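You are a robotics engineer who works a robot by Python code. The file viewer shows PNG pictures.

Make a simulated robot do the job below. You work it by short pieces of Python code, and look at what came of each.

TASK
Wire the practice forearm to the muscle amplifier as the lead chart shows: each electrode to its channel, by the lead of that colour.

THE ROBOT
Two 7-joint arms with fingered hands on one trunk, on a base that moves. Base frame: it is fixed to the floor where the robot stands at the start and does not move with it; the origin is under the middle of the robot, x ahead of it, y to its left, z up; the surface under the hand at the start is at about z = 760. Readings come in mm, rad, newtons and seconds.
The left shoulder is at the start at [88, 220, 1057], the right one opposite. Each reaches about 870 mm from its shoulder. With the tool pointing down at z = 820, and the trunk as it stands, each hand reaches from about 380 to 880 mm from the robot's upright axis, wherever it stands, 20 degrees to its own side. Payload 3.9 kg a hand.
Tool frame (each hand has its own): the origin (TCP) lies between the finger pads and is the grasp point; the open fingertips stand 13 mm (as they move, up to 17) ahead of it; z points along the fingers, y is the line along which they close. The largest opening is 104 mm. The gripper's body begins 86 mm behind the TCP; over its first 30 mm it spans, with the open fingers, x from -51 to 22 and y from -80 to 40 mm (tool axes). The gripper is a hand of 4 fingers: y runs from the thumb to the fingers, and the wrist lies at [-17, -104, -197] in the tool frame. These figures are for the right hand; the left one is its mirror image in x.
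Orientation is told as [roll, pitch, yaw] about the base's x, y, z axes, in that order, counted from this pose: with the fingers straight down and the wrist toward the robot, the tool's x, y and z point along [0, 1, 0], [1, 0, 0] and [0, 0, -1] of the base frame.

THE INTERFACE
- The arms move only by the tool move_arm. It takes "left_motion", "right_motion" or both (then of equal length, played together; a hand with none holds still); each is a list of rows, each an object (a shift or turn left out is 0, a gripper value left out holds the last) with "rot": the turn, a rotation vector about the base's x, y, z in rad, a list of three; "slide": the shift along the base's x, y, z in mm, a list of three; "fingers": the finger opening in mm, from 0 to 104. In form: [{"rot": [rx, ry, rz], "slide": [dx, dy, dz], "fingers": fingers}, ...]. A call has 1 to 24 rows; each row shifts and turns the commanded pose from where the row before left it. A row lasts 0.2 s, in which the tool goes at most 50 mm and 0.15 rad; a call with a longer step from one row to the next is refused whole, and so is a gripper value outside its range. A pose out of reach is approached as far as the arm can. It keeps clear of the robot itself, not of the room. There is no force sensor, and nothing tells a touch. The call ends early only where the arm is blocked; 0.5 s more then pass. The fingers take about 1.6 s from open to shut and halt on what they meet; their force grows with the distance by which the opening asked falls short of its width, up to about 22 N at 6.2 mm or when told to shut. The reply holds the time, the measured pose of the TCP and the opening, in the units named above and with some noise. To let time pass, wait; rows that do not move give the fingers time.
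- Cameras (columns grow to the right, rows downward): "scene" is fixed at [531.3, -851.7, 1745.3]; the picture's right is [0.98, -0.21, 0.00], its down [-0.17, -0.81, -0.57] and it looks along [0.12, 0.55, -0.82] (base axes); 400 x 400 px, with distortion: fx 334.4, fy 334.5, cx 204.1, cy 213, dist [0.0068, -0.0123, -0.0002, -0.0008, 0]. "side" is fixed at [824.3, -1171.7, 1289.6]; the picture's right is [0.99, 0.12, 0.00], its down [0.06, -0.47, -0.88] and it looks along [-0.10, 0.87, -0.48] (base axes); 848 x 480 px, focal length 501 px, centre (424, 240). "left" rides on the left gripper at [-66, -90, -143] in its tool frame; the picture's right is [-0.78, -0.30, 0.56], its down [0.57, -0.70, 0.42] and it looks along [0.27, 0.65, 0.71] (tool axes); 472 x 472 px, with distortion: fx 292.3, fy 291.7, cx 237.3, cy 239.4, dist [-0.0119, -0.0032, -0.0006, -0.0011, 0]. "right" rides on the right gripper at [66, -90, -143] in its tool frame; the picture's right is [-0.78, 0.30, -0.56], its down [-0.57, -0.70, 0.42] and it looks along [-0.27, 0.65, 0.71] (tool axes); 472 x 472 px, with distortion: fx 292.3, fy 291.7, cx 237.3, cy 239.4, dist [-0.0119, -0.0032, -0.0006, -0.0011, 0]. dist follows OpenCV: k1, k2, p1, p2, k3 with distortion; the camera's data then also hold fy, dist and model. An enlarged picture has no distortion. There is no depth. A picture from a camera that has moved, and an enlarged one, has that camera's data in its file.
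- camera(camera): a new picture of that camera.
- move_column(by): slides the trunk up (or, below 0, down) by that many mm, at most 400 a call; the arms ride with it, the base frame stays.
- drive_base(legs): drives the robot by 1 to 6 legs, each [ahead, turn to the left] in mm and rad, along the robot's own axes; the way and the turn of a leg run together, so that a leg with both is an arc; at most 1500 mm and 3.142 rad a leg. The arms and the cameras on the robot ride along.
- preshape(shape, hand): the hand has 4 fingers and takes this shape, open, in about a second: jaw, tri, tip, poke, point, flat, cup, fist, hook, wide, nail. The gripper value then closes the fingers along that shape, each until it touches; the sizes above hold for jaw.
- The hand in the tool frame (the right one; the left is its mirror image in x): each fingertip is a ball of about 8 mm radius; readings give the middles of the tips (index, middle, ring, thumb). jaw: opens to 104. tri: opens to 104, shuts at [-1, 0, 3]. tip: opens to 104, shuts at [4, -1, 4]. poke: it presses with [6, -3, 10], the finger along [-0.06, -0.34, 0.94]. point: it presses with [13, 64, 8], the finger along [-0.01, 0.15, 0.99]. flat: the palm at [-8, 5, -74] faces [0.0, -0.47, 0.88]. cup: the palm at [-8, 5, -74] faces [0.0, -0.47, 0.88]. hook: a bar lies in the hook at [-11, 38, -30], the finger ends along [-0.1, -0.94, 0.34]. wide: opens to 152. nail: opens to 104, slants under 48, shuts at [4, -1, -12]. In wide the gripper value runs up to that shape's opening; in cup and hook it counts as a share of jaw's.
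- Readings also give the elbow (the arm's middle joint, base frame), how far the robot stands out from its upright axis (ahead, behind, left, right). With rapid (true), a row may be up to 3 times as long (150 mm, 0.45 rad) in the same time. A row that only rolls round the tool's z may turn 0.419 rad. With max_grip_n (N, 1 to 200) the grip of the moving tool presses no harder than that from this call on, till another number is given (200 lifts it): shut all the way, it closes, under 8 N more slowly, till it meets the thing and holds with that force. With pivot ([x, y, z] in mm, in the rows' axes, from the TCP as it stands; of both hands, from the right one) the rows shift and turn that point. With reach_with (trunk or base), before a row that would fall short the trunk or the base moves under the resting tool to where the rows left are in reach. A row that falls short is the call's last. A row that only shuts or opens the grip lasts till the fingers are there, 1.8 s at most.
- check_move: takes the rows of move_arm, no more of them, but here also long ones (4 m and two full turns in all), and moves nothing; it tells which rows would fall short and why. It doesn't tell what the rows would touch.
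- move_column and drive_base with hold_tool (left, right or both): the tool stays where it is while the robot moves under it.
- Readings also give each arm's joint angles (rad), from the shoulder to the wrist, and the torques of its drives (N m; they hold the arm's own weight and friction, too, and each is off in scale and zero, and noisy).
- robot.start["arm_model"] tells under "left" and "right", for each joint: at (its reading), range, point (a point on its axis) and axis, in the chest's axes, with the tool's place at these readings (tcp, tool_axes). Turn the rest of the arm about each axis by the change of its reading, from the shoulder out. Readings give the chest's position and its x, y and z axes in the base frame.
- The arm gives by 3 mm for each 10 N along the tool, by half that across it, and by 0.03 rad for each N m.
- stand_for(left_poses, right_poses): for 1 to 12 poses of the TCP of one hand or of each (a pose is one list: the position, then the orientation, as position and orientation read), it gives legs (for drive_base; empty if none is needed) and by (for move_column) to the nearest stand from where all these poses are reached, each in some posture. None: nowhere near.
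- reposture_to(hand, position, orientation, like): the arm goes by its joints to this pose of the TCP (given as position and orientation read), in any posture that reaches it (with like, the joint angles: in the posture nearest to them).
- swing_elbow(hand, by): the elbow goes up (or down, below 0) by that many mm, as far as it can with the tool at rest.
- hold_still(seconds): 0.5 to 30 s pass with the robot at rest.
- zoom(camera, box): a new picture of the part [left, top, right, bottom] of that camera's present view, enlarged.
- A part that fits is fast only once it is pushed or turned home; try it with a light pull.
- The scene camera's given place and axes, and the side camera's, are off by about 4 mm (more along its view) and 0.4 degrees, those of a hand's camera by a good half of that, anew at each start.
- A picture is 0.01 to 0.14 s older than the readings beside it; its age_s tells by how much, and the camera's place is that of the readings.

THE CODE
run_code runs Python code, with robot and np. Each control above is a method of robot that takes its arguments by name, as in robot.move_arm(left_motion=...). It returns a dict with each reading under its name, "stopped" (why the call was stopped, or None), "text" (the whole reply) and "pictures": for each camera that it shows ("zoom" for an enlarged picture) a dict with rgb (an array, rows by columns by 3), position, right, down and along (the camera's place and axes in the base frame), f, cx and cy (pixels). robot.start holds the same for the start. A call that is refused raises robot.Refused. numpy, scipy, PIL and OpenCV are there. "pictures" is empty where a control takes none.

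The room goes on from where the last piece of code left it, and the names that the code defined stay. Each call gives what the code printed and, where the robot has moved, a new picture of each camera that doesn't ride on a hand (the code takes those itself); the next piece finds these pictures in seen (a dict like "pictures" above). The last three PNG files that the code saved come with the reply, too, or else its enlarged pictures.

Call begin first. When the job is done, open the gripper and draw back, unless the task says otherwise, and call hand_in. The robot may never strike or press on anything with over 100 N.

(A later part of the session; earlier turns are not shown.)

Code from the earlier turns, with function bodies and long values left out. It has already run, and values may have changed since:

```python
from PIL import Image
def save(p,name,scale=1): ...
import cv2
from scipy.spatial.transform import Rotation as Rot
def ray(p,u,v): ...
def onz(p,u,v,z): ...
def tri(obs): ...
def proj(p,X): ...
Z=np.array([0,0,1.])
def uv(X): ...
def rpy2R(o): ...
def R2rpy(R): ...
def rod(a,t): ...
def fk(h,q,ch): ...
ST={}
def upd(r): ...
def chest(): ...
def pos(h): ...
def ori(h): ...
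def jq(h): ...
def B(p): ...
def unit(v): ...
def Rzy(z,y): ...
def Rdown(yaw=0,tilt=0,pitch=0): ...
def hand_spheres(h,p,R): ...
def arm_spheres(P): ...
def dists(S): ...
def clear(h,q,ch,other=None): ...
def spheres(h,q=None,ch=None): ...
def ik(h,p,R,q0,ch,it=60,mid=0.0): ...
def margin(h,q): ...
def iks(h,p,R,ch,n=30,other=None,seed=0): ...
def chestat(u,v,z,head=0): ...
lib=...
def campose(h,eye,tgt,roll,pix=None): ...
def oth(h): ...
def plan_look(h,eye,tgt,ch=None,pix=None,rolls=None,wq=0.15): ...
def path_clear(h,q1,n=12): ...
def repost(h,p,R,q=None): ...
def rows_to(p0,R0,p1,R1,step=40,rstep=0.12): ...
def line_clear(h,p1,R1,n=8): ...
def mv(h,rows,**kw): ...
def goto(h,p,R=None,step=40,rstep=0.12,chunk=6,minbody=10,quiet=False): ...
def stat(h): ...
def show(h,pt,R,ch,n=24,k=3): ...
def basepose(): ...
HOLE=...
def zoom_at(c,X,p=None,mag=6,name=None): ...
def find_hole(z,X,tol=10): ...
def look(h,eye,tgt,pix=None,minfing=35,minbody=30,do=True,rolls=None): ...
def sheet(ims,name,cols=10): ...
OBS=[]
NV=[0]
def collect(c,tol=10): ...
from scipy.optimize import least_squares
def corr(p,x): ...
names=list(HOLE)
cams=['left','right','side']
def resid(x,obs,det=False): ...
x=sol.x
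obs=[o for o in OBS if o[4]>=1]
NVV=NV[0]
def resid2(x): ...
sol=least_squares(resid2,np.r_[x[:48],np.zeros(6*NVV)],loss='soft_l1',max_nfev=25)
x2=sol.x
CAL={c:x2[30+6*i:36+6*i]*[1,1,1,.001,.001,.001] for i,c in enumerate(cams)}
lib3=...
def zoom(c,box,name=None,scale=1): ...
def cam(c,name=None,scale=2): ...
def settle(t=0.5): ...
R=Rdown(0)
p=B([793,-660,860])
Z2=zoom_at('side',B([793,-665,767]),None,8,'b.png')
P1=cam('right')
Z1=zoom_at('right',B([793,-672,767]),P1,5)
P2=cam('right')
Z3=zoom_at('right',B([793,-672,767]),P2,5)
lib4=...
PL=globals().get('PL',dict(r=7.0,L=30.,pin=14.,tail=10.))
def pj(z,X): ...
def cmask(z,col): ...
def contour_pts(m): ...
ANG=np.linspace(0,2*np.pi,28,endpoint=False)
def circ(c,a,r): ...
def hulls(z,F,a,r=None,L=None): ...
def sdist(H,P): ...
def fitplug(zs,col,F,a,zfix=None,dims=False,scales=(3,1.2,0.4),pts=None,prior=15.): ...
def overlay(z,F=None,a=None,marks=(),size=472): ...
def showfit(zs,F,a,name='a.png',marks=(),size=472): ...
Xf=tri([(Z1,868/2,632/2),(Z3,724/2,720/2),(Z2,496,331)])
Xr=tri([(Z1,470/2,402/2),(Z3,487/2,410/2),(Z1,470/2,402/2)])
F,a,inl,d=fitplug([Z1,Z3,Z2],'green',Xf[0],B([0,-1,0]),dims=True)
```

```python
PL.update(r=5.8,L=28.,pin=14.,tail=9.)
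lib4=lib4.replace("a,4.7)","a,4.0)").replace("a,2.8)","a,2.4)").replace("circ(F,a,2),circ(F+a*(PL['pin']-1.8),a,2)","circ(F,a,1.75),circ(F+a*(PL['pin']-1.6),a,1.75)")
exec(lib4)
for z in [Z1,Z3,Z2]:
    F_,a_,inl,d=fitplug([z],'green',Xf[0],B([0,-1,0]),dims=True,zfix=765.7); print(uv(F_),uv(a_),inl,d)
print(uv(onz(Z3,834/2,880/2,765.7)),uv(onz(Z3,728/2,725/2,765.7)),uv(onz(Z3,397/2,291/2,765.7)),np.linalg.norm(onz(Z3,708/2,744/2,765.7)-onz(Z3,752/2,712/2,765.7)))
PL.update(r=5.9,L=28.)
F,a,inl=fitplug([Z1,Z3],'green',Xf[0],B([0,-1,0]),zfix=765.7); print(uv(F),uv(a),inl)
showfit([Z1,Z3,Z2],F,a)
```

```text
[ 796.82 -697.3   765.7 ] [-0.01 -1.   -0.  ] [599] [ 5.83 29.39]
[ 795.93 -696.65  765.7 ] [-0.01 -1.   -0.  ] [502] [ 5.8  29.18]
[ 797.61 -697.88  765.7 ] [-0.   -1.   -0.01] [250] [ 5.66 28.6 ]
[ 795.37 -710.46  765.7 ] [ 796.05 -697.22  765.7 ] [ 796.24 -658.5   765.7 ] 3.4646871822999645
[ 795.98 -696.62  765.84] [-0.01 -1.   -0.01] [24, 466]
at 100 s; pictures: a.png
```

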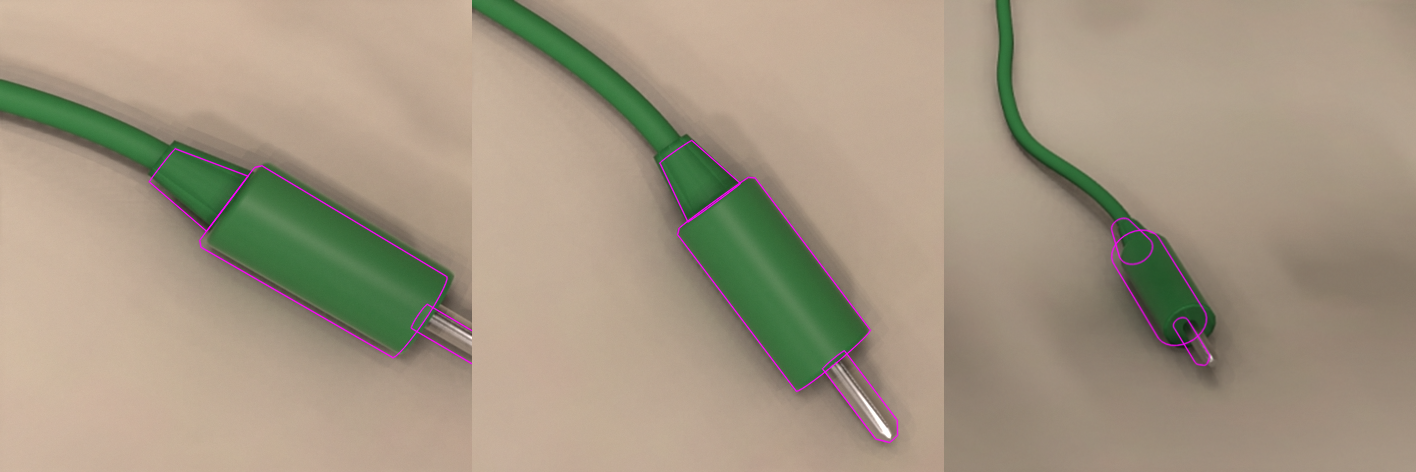

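```python
PL.update(r=5.8,L=29.,pin=14.,tail=9.3)
lib4=lib4.replace("def fitplug(zs,col,F,a,zfix=None,dims=False,scales=(3,1.2,0.4),pts=None,prior=15.):","def fitplug_old(zs,col,F,a,zfix=None,dims=False,scales=(3,1.2,0.4),pts=None,prior=15.):")
lib4+=r'''
def fitplug(zs,col,F,a,zfix=None,scales=(3,1.2,0.4),pts=None,prior=15.,sig=None,aprior=1.0):
    "returns F,a,inliers,zs shifted by per-view offsets"
    Ps=pts or [contour_pts(cmask(z,col)) for z in zs]; Ps=[P[::max(1,len(P)//400)] for P in Ps]; n=len(zs)
    sig=np.array(sig if sig is not None else [0.7]*n); F=np.array(F,float); a=unit(a); F0=F.copy(); a0=a.copy(); off=np.zeros((n,2))
    S=[np.linalg.norm(F-z['position'])/z['f'] for z in zs]
    for sc in scales:
        e1=unit(np.cross(a,[0.3,0.5,0.81])); e2=np.cross(a,e1); M=F-a*PL['L']/2
        def un(x):
            aa=unit(a+e1*x[3]/15+e2*x[4]/15); return M+x[:3]+aa*PL['L']/2,aa,x[5:].reshape(n,2)
        def f(x,Q):
            FF,aa,of=un(x); o=[]
            for z,P,d,s in zip(zs,Q,of,S):
                h=hulls(z,FF,aa); P=P-d/s
                o.append((np.minimum(sdist(h[0],P),sdist(h[1],P))+0.3)*s if len(P) else np.zeros(0))
            return o
        x0=np.r_[np.zeros(5),off.ravel()]; e=f(x0,Ps); Q=[P[np.abs(ee)<3*sc] for P,ee in zip(Ps,e)]
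        def g(x):
            FF,aa,of=un(x); r=np.concatenate([np.sign(o)*np.sqrt(np.log1p((o/sc*2)**2))*np.sqrt(100/max(len(o),60)) for o in f(x,Q)])
            ex=[(FF-F0)/prior,(aa-a0)/aprior,(of/sig[:,None]).ravel()]
            if zfix is not None: ex.append([(FF[2]-zfix)*5,aa[2]*100])
            return np.r_[r,np.concatenate(ex)]
        s_=least_squares(g,x0+1e-3,x_scale=1.0,max_nfev=25); e=f(s_.x,Ps); F,a,off=un(s_.x)
    inl=[int((np.abs(x)<0.35).sum()) for x in e]
    return F,a,inl,[dict(z,cx=z['cx']+d[0]/s,cy=z['cy']+d[1]/s,off=d) for z,d,s in zip(zs,off,S)]
def tips(h): return np.array(ST[h+'_fingertips'],float)
def pinch_t(h):
    t=tips(h)
    return (t[0]+t[3])/2 if ST[h+'_shape'] in('tip','nail') else ((t[0]+t[1])/2+t[3])/2
def fing(h,g,**kw):
    r=mv(h,[{'fingers':float(g)}],**kw); return r
def fine(h,p,R=None,n=3,tol=0.4,step=20):
    R=ori(h) if R is None else R
    for i in range(n):
        if np.linalg.norm(p-pos(h))<tol and np.linalg.norm(Rot.from_matrix(R@ori(h).T).as_rotvec())<0.006: break
        r=mv(h,rows_to(pos(h),ori(h),p,R,step,0.1))
        if r['stopped']: return False
    return True
'''
exec(lib4)
Fg,ag=B([796.5,-697.2,765.7]),B([0,-1,0])
R=Rdown(-15); goto('right',B([796,-690,820]),R)
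upd(robot.preshape(shape='nail',hand='right')); fing('right',24); print(tips('right'))
G=Fg-ag*8; c=pinch_t('right')
fine('right',G+Z*22-R@c,R); settle(); stat('right'); print(tips('right'))
z1=zoom_at('right',G+Z*10,None,4); z2=zoom_at('side',G+Z*15,None,8)
showfit([z1,z2],Fg,ag,marks=[pos('right')+ori('right')@t for t in tips('right')[[0,3]]],size=600)
```

```text
right uvz [ 796.3  -689.33  818.2 ] z [-0.01  0.   -1.  ] y [ 0.97 -0.26 -0.01] q [ 0.17  0.84 -0.48  1.18  0.59 -0.53  0.55] grip 32.4 {'body': ('palm', 87), 'fing': ('table', 46), 'other': 421}
[[  8.6  17.1 -12.6]
 [-11.   -2.8 -46.5]
 [-29.6  -7.3 -53.6]
 [  1.1 -20.7 -13.9]]
right uvz [ 797.36 -696.09  774.3 ] z [-0.  0. -1.] y [ 0.97 -0.26 -0.  ] q [ 0.26  0.75 -0.55  0.93  0.64 -0.4   0.46] grip 23.6 {'body': ('palm', 57), 'fing': ('table', 4), 'other': 416}
[[  9.2  18.7 -11.5]
 [-11.   -2.8 -46.5]
 [-29.6  -7.3 -53.6]
 [  1.1 -20.7 -13.9]]
at 108 s; pictures: scene, side, a.png
```

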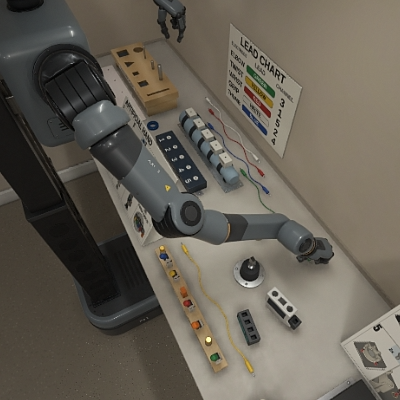

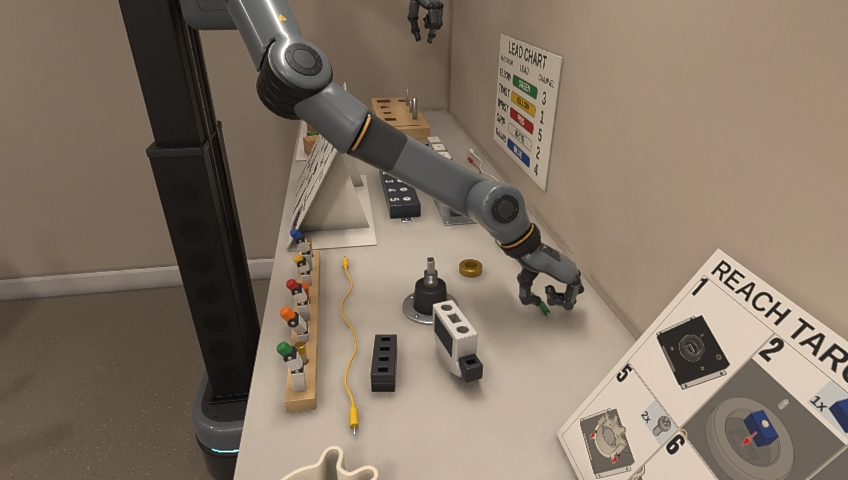

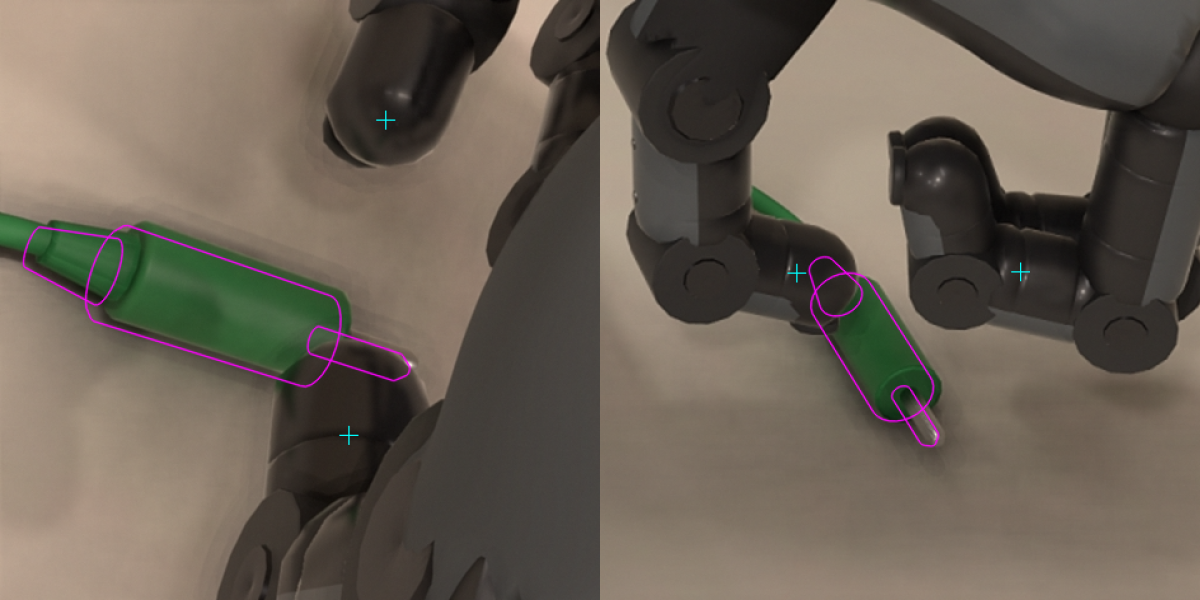

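```python
Fg,ag,inl,_=fitplug([z1],'green',Fg,ag,zfix=765.7,sig=[0.05]); print(uv(Fg),uv(ag),inl)
G=Fg-ag*8; c=np.array([4.7,-1,-13.])
fine('right',G+Z*10-R@c,R); stat('right')
for i in range(5):
    mv('right',[{'slide':[0,0,-1.5]}]); print(uv(pos('right')),tips('right')[[0,3]].ravel(),ST['right_joint torques'])
z1=zoom_at('right',G,None,4); z2=zoom_at('side',G+Z*10,None,8)
showfit([z1,z2],Fg,ag,marks=[pos('right')+ori('right')@t for t in tips('right')[[0,3]]],size=600)
```

```text
[ 797.55 -698.46  765.72] [-0. -1.  0.] [453]
right uvz [ 798.73 -693.16  761.4 ] z [ 0.01 -0.   -1.  ] y [ 0.97 -0.26  0.01] q [ 0.28  0.71 -0.56  0.87  0.64 -0.36  0.45] grip 23.6 {'body': ('palm', 49), 'fing': ('table', -9), 'other': 414}
[ 797.29 -694.51  760.5 ] [  9.2  18.7 -11.5   1.1 -20.7 -13.9] [11.3, 9.58, 4.24, 2.42, -0.69, 0.54, -0.05]
[ 797.79 -693.51  758.7 ] [  9.2  18.7 -11.5   1.1 -20.7 -13.9] [11.6, 10.57, 3.92, 2.78, -0.62, 0.42, -0.12]
[ 797.39 -693.81  758.3 ] [  9.2  18.7 -11.5   1.1 -20.7 -13.9] [11.21, 9.83, 3.85, 3.16, -0.81, 0.52, -0.04]
[ 796.62 -695.05  757.3 ] [  9.2  18.7 -11.5   1.1 -20.7 -13.9] [10.8, 9.58, 3.74, 1.91, -0.62, 0.53, -0.1]
[ 797.91 -694.17  756.2 ] [  9.2  18.7 -11.5   1.1 -20.7 -13.9] [10.46, 9.74, 3.98, 2.69, -0.64, 0.3, -0.13]
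at 112 s; pictures: scene, side, a.png
```

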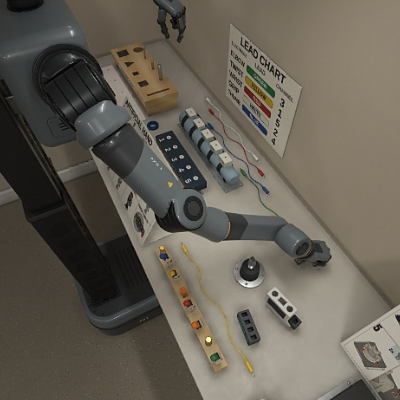

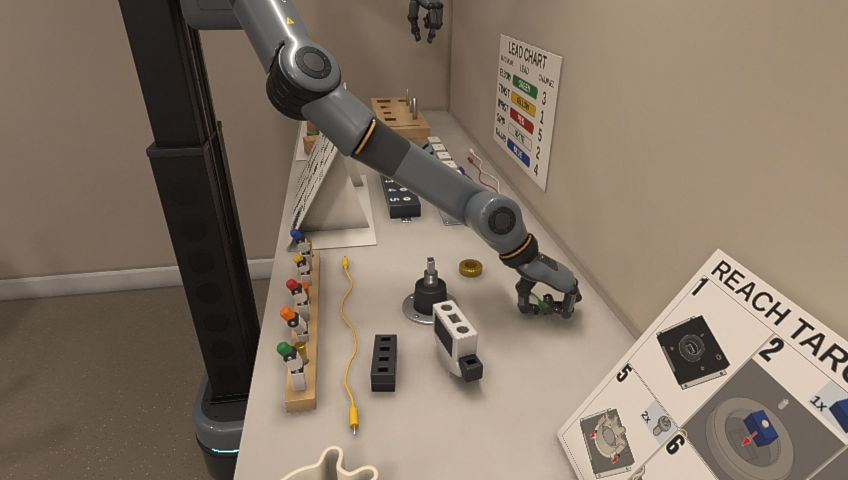

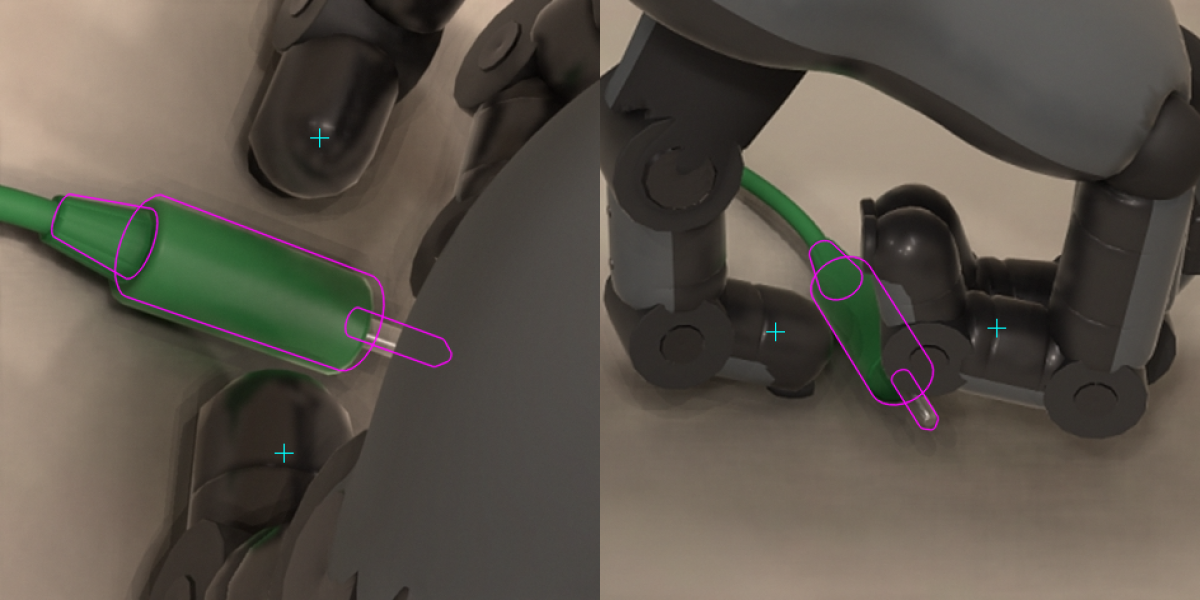

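```python
lib4+=r'''
def avgpose(h,n=6):
    ps=[];rs=[]
    for i in range(n):
        upd(robot.move_arm(**{h+'_motion':[{}]})); ps.append(pos(h)); rs.append(ori(h))
    p=np.mean(ps,0); R=Rot.from_matrix(rs).mean().as_matrix()
    ST[h+'_position']=p; ST[h+'_orientation']=R2rpy(R)
    return p,R,np.std(ps,0)
'''
exec(lib4)
p,Rr,s=avgpose('right'); print(uv(p),s)
mv('right',[{'slide':[0,0,-1.5]}]); p,Rr,s=avgpose('right'); print(uv(p),s,tips('right')[[0,3]].ravel(),ST['right_joint torques'])
fing('right',0,max_grip_n=5); settle(); print(ST['right_grip_width'],tips('right')[[0,3]].ravel())
z0=zoom_at('right',G,None,4)
mv('right',[{'slide':[0,0,8]}]*4); settle(); print(ST['right_grip_width'],tips('right')[[0,3]].ravel())
z1=zoom_at('right',G+Z*30,None,4); z2=zoom_at('side',G+Z*35,None,8)
showfit([z0,z1,z2],None,None,size=500)
```

```text
[ 797.9  -694.    756.08] [0.05 0.05 0.04]
[ 798.13 -693.79  756.1 ] [0.1  0.07 0.  ] [  9.   18.7 -12.2   0.2 -20.8 -13.4] [9.68, 8.51, 2.86, 2.42, -0.46, 0.21, -0.06]
8.6 [  8.1   8.9 -11.3   1.  -15.3 -14.7]
6.2 [  8.1   8.9 -11.3  -0.1 -15.2 -13.8]
at 120 s; pictures: scene, side, a.png
```

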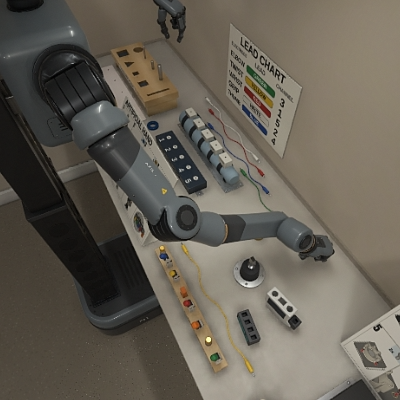

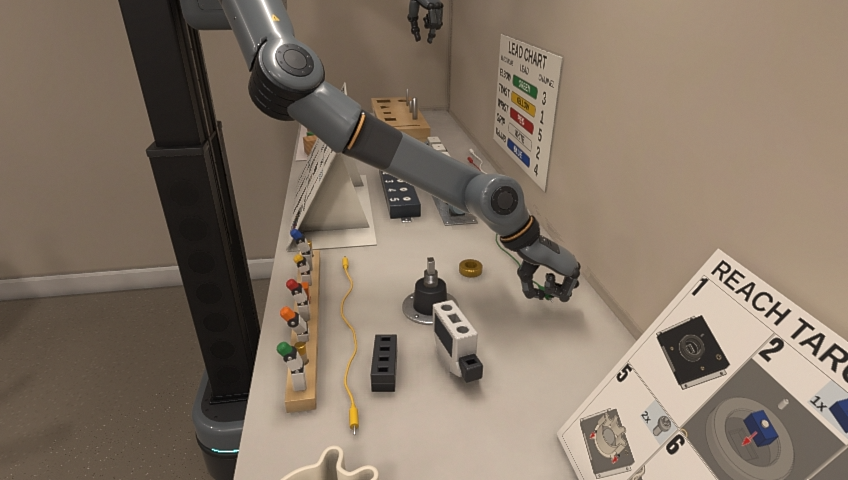

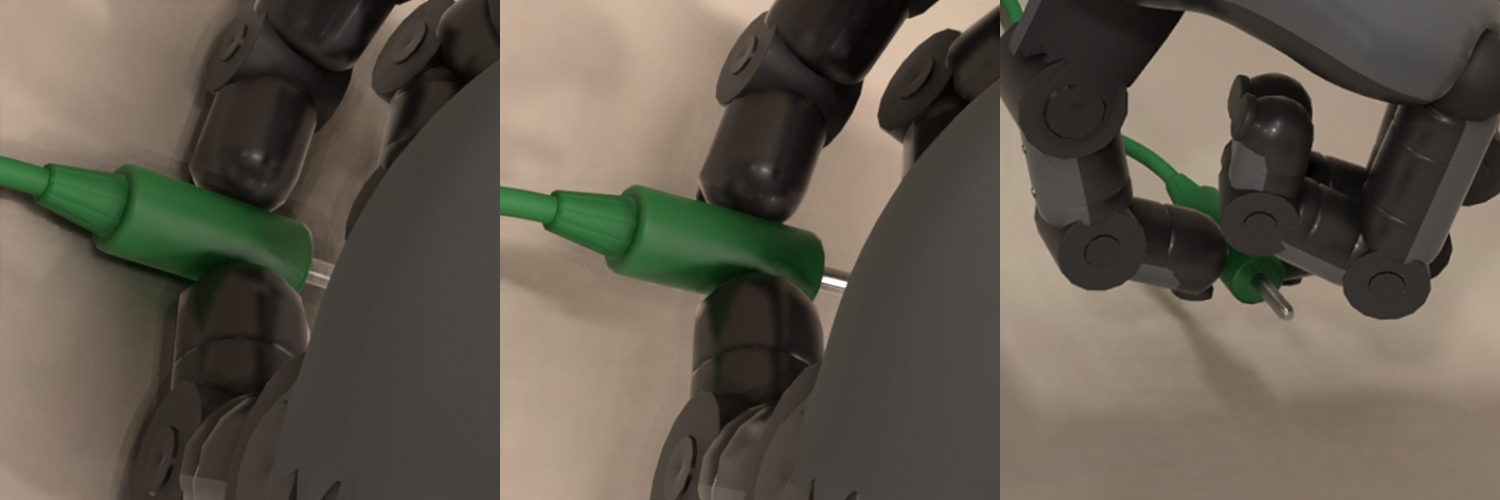

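```python
def inhand(h,F,a): return ori(h).T@(F-pos(h)), ori(h).T@a
def toworld(h,Ft,at): return pos(h)+ori(h)@Ft, ori(h)@at
F,a,inl,zs=fitplug([z1,z2],'green',Fg+Z*31,ag,sig=[0.1,1.0]); print(inl,inhand('right',F,a),[z['off'] for z in zs])
HOLD={'right':inhand('right',F,a)}
goto('right',B([780,-600,900]),step=20); goto('right',B([740,-480,980]),Rdown(10),step=20); settle(1.0)
F,a=toworld('right',*HOLD['right'])
z1=zoom_at('right',F-a*15,None,4); z2=zoom_at('side',F-a*15,None,8)
F,a,inl,zs=fitplug([z1,z2],'green',F,a,sig=[0.1,1.0]); print(inl,inhand('right',F,a),[z['off'] for z in zs])
showfit(zs,F,a); zoom('side',[400,90,620,280],'b.png'); cam('right','c.png',1.5)
```

```text
[430, 122] (array([ -6.3 ,   1.29, -10.33]), array([-0.94,  0.33, -0.04])) [array([0.01, 0.  ]), array([ 0.52, -1.63])]
right uvz [ 781.04 -599.92  899.6 ] z [ 0.01 -0.   -1.  ] y [ 0.97 -0.26  0.01] q [-0.01  0.88 -0.37  1.68  0.35 -0.84  0.81] grip 6.8 {'body': ('wall', 117), 'fing': ('wall', 101), 'other': 423}
right uvz [ 740.76 -478.36  977.4 ] z [ 0.  0. -1.] y [0.99 0.17 0.  ] q [-0.06  1.07 -0.42  2.11  0.54 -0.9   0.61] grip 6.2 {'body': ('sign', 143), 'fing': ('wall', 140), 'other': 429}
[422, 101] (array([-5.2 ,  1.93, -9.94]), array([-0.95,  0.29, -0.09])) [array([0.  , 0.01]), array([-1.2 , -1.47])]
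at 128 s; pictures: scene, side, a.png, b.png, c.png
```

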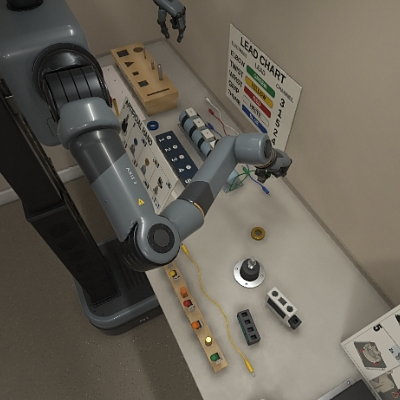

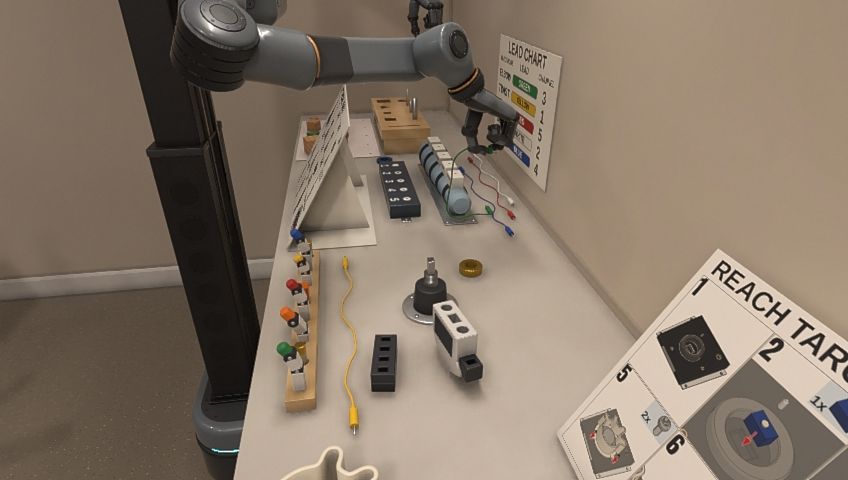

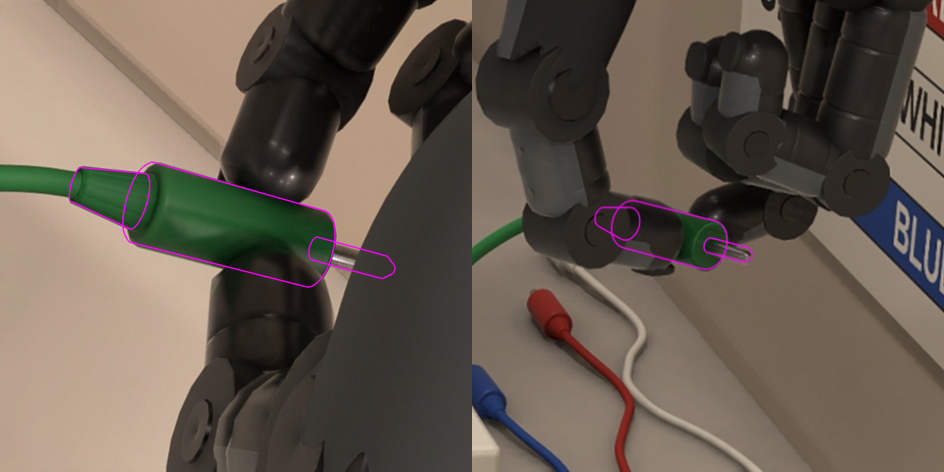

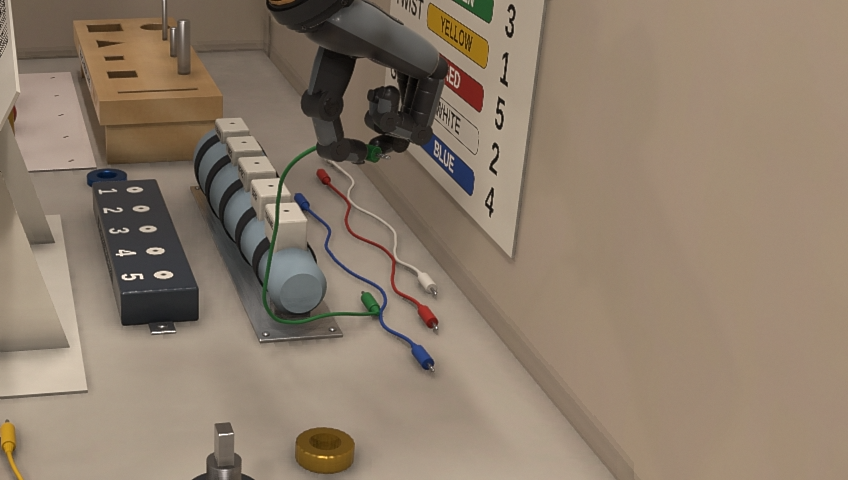

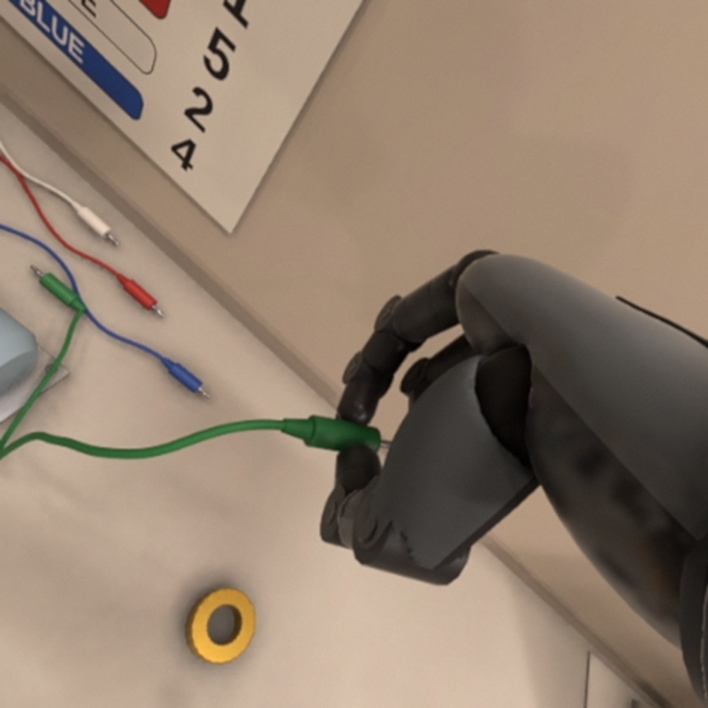

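```python
HOLD['right']=inhand('right',F,a)
lib5=r'''
def frame(a,b):
    a=unit(a); b=unit(np.asarray(b)-a*(np.asarray(b)@a)); return np.array([a,b,np.cross(a,b)]).T
def handover_poses(G,Fw,tilt,yaw,s=23.5):
    "G giver; Fw plug front (base); taker yaw (deg, for a left taker negative), tilt from vertical toward the taker's ring side"
    T=oth(G); RT=Rdown(yaw,tilt if T=='left' else -tilt); aw=RT[:,2]; zG=-RT[:,1]
    Ft,at=HOLD[G]; RG=frame(aw,zG)@frame(at,[0,0,1]).T; pG=Fw-RG@Ft
    return (pG,RG),(Fw-aw*s-RT@TRI_C[T],RT)
TRI_C={'left':np.array([1.0,0.5,3.6]),'right':np.array([-1.0,0.5,3.6])}
'''
exec(lib5)
for Hh,tilt,yaw in [([760,-400,1000],35,-90),([760,-400,1000],35,-70),([760,-350,1020],35,-70),([760,-350,1020],20,-70),([760,-350,1020],45,-90),([740,-300,1020],35,-55)]:
    (pG,RG),(pT,RT)=handover_poses('right',B(Hh),tilt,yaw)
    qG,okG=ik('right',pG,RG,jq('right'),chest()); qT,okT=ik('left',pT,RT,[0.9,0.6,-1.3,1.9,0.8,-1.0,0.3],chest())
    print(Hh,tilt,yaw,uv(RT[:,2])); print('  G',okG,qG,line_clear('right',pG,RG)); print('  T',okT,qT,round(margin('left',qT),2),clear('left',qT,chest(),spheres('right',qG)),line_clear('left',pT,RT))
```

```text
[760, -400, 1000] 35 -90 [ 0.57  0.   -0.82]
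  G True [ 0.09  0.51 -0.01  1.19  2.46 -1.24 -0.57] {'ok': True, 'mg': 0.39, 'body': ('spindle', 38), 'fing': ('wall', 121), 'other': 409}
  T True [ 1.05  0.29 -1.46  1.65  0.34 -0.81  0.16] 0.69 {'body': ('sign', 101), 'fing': ('wall', 167), 'other': 75} {'ok': True, 'mg': 0.12, 'body': ('sign', 101), 'fing': ('wall', 153), 'other': 23}
[760, -400, 1000] 35 -70 [ 0.54  0.2  -0.82]
  G True [ 0.45  0.55 -0.18  0.7   2.46 -1.65 -0.59] {'ok': True, 'mg': 0.35, 'body': ('spindle', 78), 'fing': ('wall', 101), 'other': 407}
  T True [ 1.07  0.14 -1.49  1.54  0.19 -1.09  0.5 ] 0.54 {'body': ('sign', 82), 'fing': ('wall', 158), 'other': 75} {'ok': True, 'mg': 0.11, 'body': ('sign', 82), 'fing': ('wall', 152), 'other': -1}
[760, -350, 1020] 35 -70 [ 0.54  0.2  -0.82]
  G True [ 0.33  0.55 -0.21  1.01  2.47 -1.46 -0.51] {'ok': True, 'mg': 0.42, 'body': ('sign', 90), 'fing': ('wall', 101), 'other': 407}
  T True [ 1.04  0.32 -1.46  1.75  0.2  -1.13  0.48] 0.72 {'body': ('sign', 95), 'fing': ('wall', 158), 'other': 75} {'ok': True, 'mg': 0.11, 'body': ('sign', 95), 'fing': ('wall', 152), 'other': 38}
[760, -350, 1020] 20 -70 [ 0.32  0.12 -0.94]
  G True [ 0.26  0.63 -0.25  1.2   2.42 -1.29 -0.22] {'ok': True, 'mg': 0.43, 'body': ('sign', 102), 'fing': ('wall', 109), 'other': 411}
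  T True [ 1.05  0.37 -1.34  1.75  0.52 -1.04  0.39] 0.77 {'body': ('sign', 144), 'fing': ('wall', 139), 'other': 75} {'ok': True, 'mg': 0.14, 'body': ('sign', 138), 'fing': ('wall', 139), 'other': 66}
[760, -350, 1020] 45 -90 [ 0.71  0.   -0.71]
  G True [ 0.09  0.43 -0.02  1.26  2.45 -1.23 -0.72] {'ok': True, 'mg': 0.37, 'body': ('spindle', 68), 'fing': ('wall', 118), 'other': 406}
  T True [ 0.97  0.45 -1.49  1.84  0.06 -0.85  0.21] 0.68 {'body': ('sign', 82), 'fing': ('elec', 174), 'other': 75} {'ok': True, 'mg': 0.1, 'body': ('sign', 82), 'fing': ('wall', 154), 'other': 39}
[740, -300, 1020] 35 -55 [ 0.47  0.33 -0.82]
  G True [ 0.48  0.49 -0.35  0.89  2.46 -1.62 -0.5 ] {'ok': True, 'mg': 0.38, 'body': ('sign', 73), 'fing': ('wall', 110), 'other': 402}
  T True [ 0.99  0.35 -1.47  1.86  0.12 -1.39  0.67] 0.61 {'body': ('sign', 81), 'fing': ('elec', 170), 'other': 75} {'ok': True, 'mg': 0.08, 'body': ('sign', 81), 'fing': ('wall', 155), 'other': 57}
at 128 s; pictures: none, as the robot has not moved
```

```python
HO=(B([760,-360,1010]),35,-80)
(pG,RG),(pT,RT)=handover_poses('right',*HO)
goto('right',B([770,-450,1020]),step=20); goto('right',pG,RG,step=15,rstep=0.08)
upd(robot.preshape(shape='tri',hand='left')); fing('left',30)
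pA=pT+RT@np.array([90,0,-50]); print(line_clear('left',pA,RT))
goto('left',B([720,-100,1140]),Rdown(-60,20)); print(line_clear('left',pA,RT)); goto('left',pA,RT); settle(1.0)
F,a=toworld('right',*HOLD['right'])
z1=zoom_at('right',F-a*15,None,4); z2=zoom_at('left',F-a*15,None,4)
F,a,inl,zs=fitplug([z1,z2],'green',F,a,sig=[0.1,1.0]); print(inl,inhand('right',F,a),[z['off'] for z in zs])
showfit(zs,F,a); zoom('side',[400,50,620,280],'b.png'); Image.fromarray(np.hstack([cam('left')['rgb'],cam('right')['rgb']])).save('c.png')
```

```text
right uvz [ 770.71 -450.51 1018.2 ] z [ 0.  0. -1.] y [0.98 0.18 0.  ] q [ 0.11  1.04 -0.45  2.11  0.59 -1.04  0.63] grip 6.1 {'body': ('wall', 120), 'fing': ('wall', 109), 'other': 427}
right uvz [ 754.81 -350.4  1015.6 ] z [-0.22  0.97  0.07] y [0.93 0.19 0.31] q [ 0.17  0.43  0.01  1.17  2.3  -1.36 -0.47] grip 5.8 {'body': ('sign', 71), 'fing': ('wall', 110), 'other': 405}
{'ok': True, 'mg': 0.13, 'body': ('wall', 145), 'fing': ('wall', 118), 'other': 142}
left uvz [ 720.33 -100.98 1138.3 ] z [ 0.29  0.18 -0.94] y [ 0.51 -0.86 -0.  ] q [ 0.74  1.19 -0.93  2.47  0.75 -1.11  0.33] grip 29.0 {'body': ('wall', 187), 'fing': ('wall', 166), 'other': 277}
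{'ok': True, 'mg': 0.1, 'body': ('wall', 145), 'fing': ('wall', 118), 'other': 142}
left uvz [ 790.21 -354.02 1124.  ] z [ 0.56  0.1  -0.82] y [ 0.18 -0.98  0.  ] q [ 1.14  0.41 -1.27  1.79  0.5  -1.04  0.16] grip 29.3 {'body': ('wall', 143), 'fing': ('wall', 117), 'other': 142}
[213, 110] (array([-4.57,  2.35, -8.46]), array([-0.92,  0.38, -0.08])) [array([ 0.01, -0.  ]), array([-0.36, -2.1 ])]
at 145 s; pictures: scene, side, a.png, b.png, c.png
```

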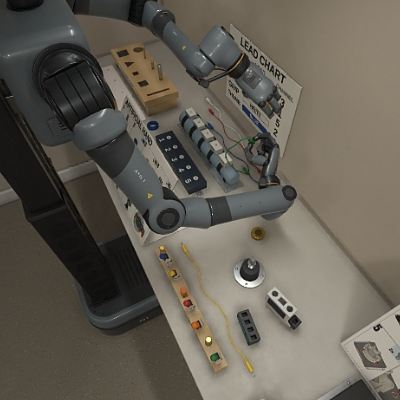

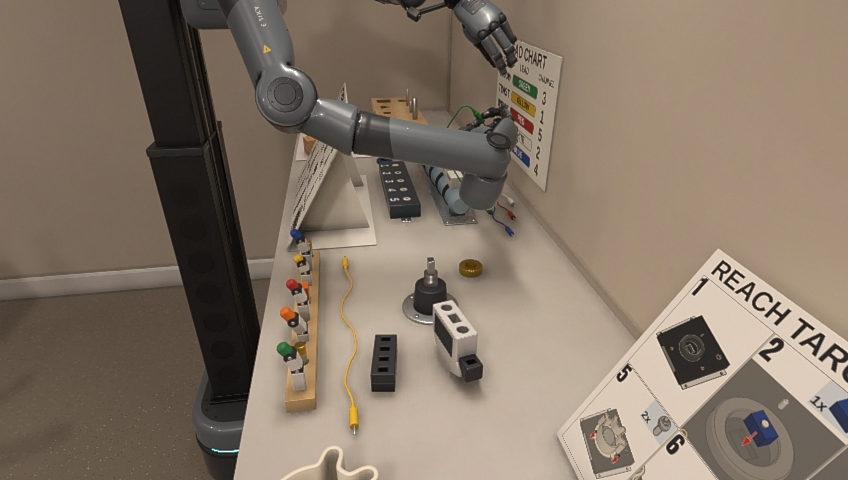

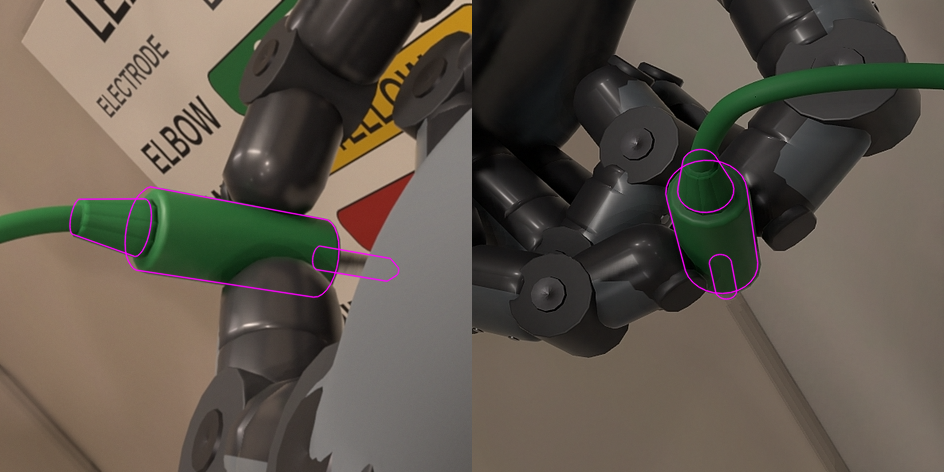

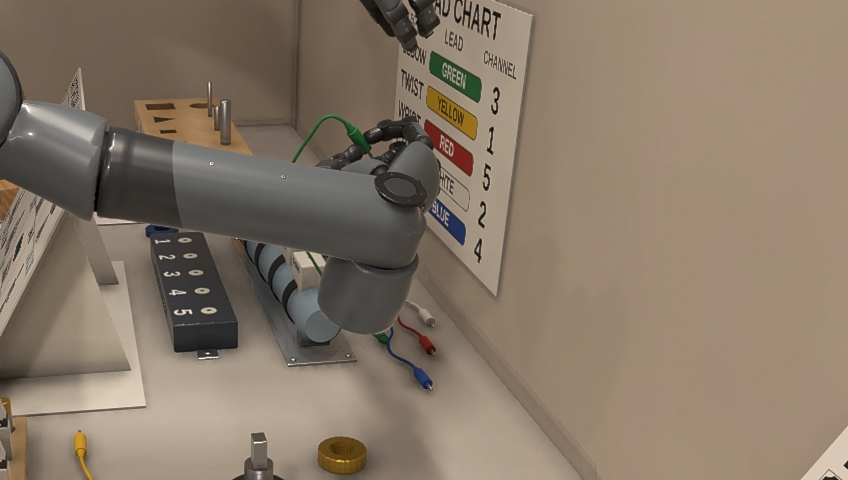

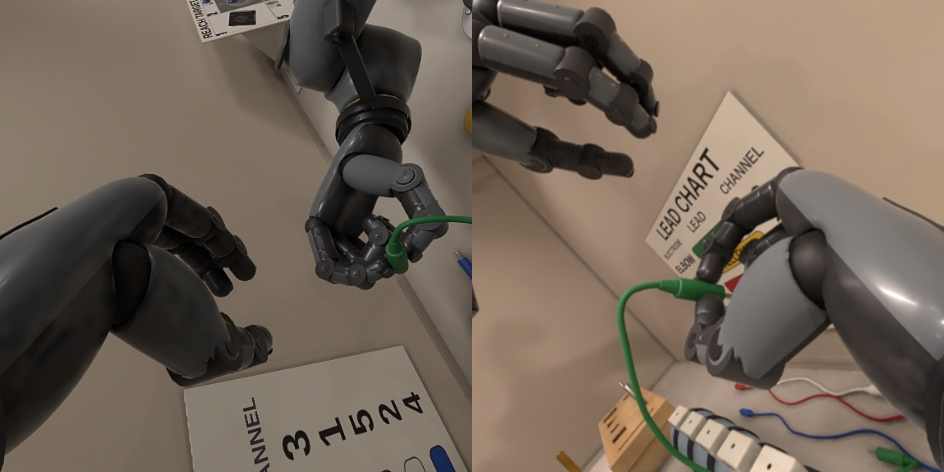

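```python
lib=lib.replace("def arm_spheres(P):\n    o=[]","def arm_spheres(P,A):\n    o=[np.r_[P[5]+A[5]*45,48],np.r_[P[5]-A[5]*45,48]]").replace("arm_spheres(P)","arm_spheres(P,A)")
_ST=ST; exec(lib); exec(lib3)
lib5+=r'''
def taker_pose(T,F,a,G,s=23.5):
    RT=frame(a,-ori(G)[:,2]); RT=np.array([np.cross(RT[:,1],RT[:,0]),RT[:,1],RT[:,0]]).T
    return F-a*s-RT@TRI_C[T],RT
def see2(col,F,a,main,cams=('left','right'),mag=4,name='a.png',size=472,scales=(3,1.2,0.4),marks=()):
    zs=[];sg=[]
    for c in cams:
        z=zoom_at(c,F-a*10,None,8 if c=='side' else mag)
        if z is not None: zs.append(z); sg.append(0.1 if c==main else 1.0)
    F,a,inl,zs=fitplug(zs,col,F,a,sig=sg,scales=scales)
    print('fit',uv(F),uv(a),inl,[np.round(z['off'],1).tolist() for z in zs])
    if name: showfit(zs,F,a,name,marks,size)
    return F,a,zs
def tipsw(h): return [pos(h)+ori(h)@t for t in tips(h)]
'''
exec(lib5)
pT,RT=taker_pose('left',F,a,'right')
goto('left',pT+RT@np.array([30,0,-45]),RT,step=20,quiet=True); goto('left',pT+RT@np.array([8,0,-20]),RT,step=10); settle()
F,a,zs=see2('green',F,a,'left',marks=tipsw('left'),size=600)
print('in left',inhand('left',F,a),'in right',inhand('right',F,a)); print(tips('left'))
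```

```text
left uvz [ 735.66 -364.   1049.4 ] z [ 0.63  0.12 -0.76] y [ 0.17 -0.99 -0.01] q [ 0.99  0.34 -1.44  1.8   0.15 -1.06  0.29] grip 29.3 {'body': ('sign', 89), 'fing': ('wall', 175), 'other': 92}
fit [ 758.7  -359.22 1011.93] [ 0.63  0.25 -0.74] [50, 139] [[-0.0, -0.0], [0.9, 0.4]]
in left (array([-6.35, -0.47, 43.9 ]), array([ 0.03, -0.13,  0.99])) in right (array([-3.21,  1.75, -8.17]), array([-0.91,  0.41,  0.06]))
[[ -9.   23.6   4.4]
 [ 11.1  21.7   4.3]
 [ 29.9  -6.8 -54.5]
 [ -0.4 -23.8   2.5]]
at 148 s; pictures: scene, side, a.png
```

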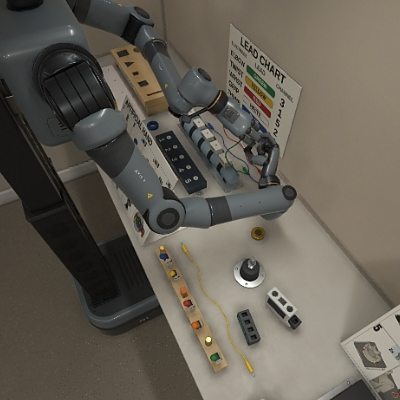

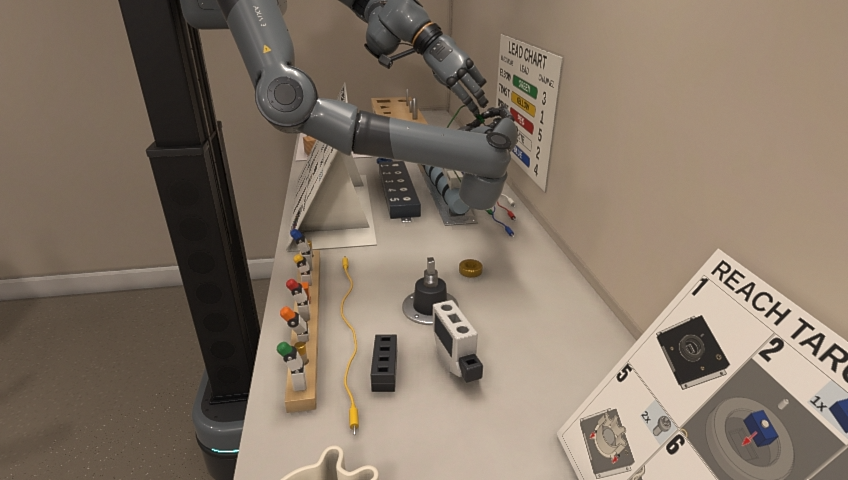

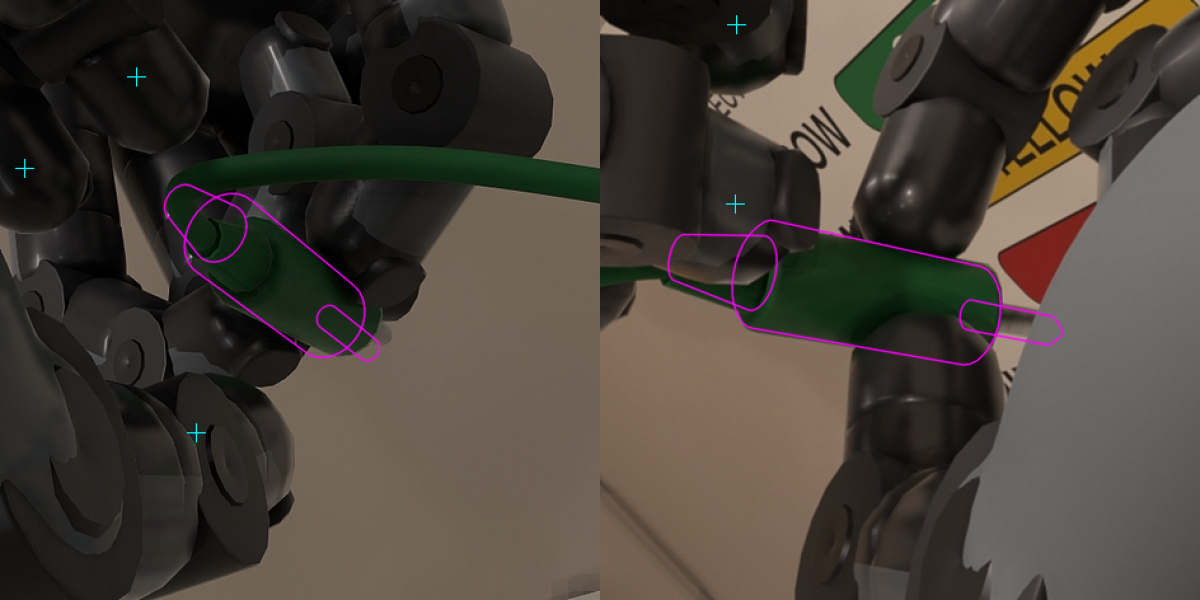

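```python
z=zs[0]; I=z['rgb']
for (x,y) in [(300,280),(240,250),(340,320),(400,165),(330,210),(150,100),(400,450),(200,200)]: print((x,y),I[int(y*472/600),int(x*472/600)])
lib4=lib4.replace("if col=='green': m=((g-r)/s>0.17)&((g-b)/s>0.12)&(s>22)","if col=='green': m=((g-r)/s>0.14)&((g-b)/s>0.14)&(s>13)").replace("im=np.ascontiguousarray(z['rgb']).copy();","im=(255*(np.asarray(z['rgb'])/255.)**0.6).astype(np.uint8).copy();")
exec(lib4)
F0,a0=toworld('right',np.array([-4.57,2.35,-8.46]),unit([-0.92,0.38,-0.08]))
zr=[dict(z,cx=z['cx']-z['off'][0]*z['f']/np.linalg.norm(F-z['position']),cy=z['cy']-z['off'][1]*z['f']/np.linalg.norm(F-z['position'])) for z in zs]
F,a,inl,zs2=fitplug(zr,'green',F0,a0,sig=[0.1,1.5],scales=(1.5,0.8,0.4)); print(inl,[z['off'] for z in zs2],inhand('left',F,a),inhand('right',F,a))
showfit(zs2,F,a,size=600)
Image.fromarray(np.hstack([cmask(z,'green')*255 for z in zr])).save('b.png')
```

```text
(300, 280) [22 40 21]
(240, 250) [14 36 16]
(340, 320) [27 44 25]
(400, 165) [14 42 20]
(330, 210) [23 20 21]
(150, 100) [19 18 15]
(400, 450) [111  99  84]
(200, 200) [31 29 29]
[111, 159] [array([ 0.01, -0.02]), array([-0.32, -1.86])] (array([-8.12, -0.22, 45.82]), array([-0.01,  0.01,  1.  ])) (array([-5.63,  0.83, -8.57]), array([-0.92,  0.37, -0.08]))
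at 148 s; pictures: a.png, b.png
```

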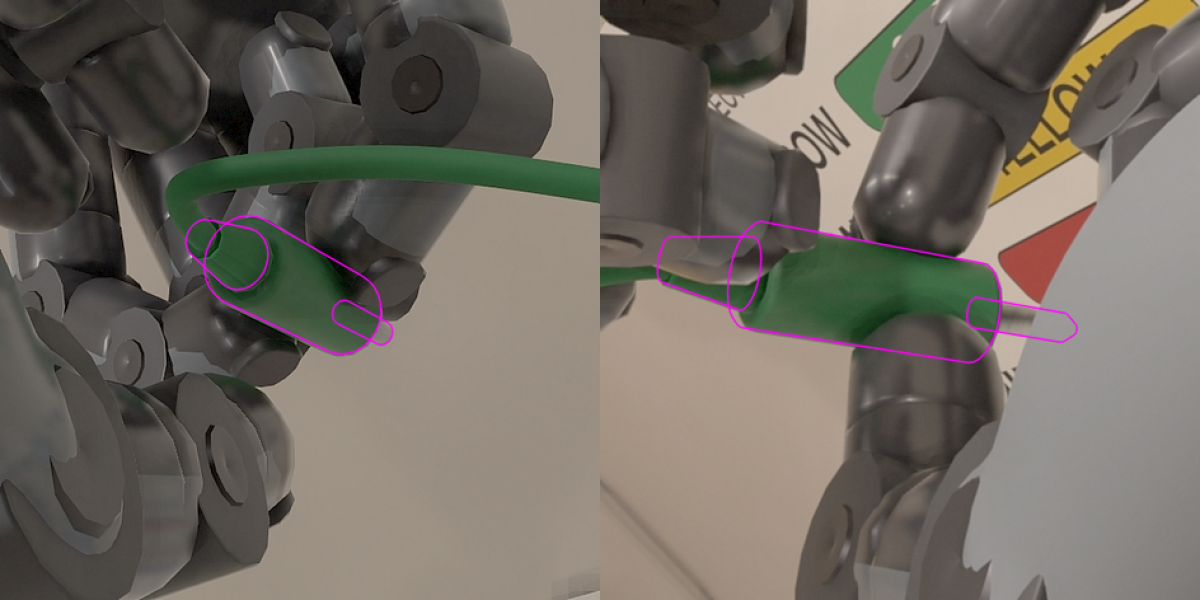

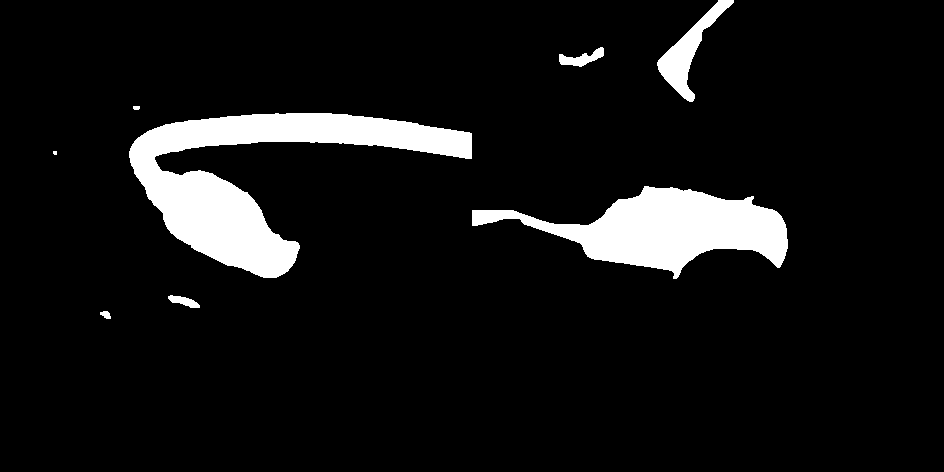

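```python
lib4=lib4.replace("cv2.RETR_EXTERNAL","cv2.RETR_LIST"); exec(lib4)
Ft,at=inhand('left',F,a); d=ori('left')@(Ft-TRI_C['left']-np.array([0,0,23.5]))
mv('left',[{'slide':list(map(float,d/3))}]*3); settle()
F,a,zs=see2('green',F,a,'left',marks=tipsw('left'),scales=(1.5,0.8,0.4)); print('in left',inhand('left',F,a))
fing('left',0,max_grip_n=6); settle(); print(ST['left_grip_width'],tips('left'))
F,a,zs=see2('green',F,a,'left',name='b.png',marks=tipsw('left'),scales=(2,0.8,0.4)); print('in left',inhand('left',F,a))
```

```text
fit [ 758.13 -359.14 1010.04] [ 0.64  0.1  -0.76] [82, 58] [[0.0, -0.0], [0.6, -1.0]]
in left (array([ 1.02, -0.15, 26.18]), array([-0.  ,  0.01,  1.  ]))
5.4 [[ -7.9  11.9   3.3]
 [ 10.8   9.7   4.3]
 [ 31.   -5.9 -63. ]
 [ -0.4  -8.7   2.4]]
fit [ 758.73 -358.34 1009.05] [ 0.58  0.28 -0.77] [54, 144] [[0.0, -0.0], [-1.3, -1.1]]
in left (array([ 0.92, -1.05, 27.79]), array([-0.03, -0.17,  0.99]))
at 152 s; pictures: scene, side, a.png, b.png
```

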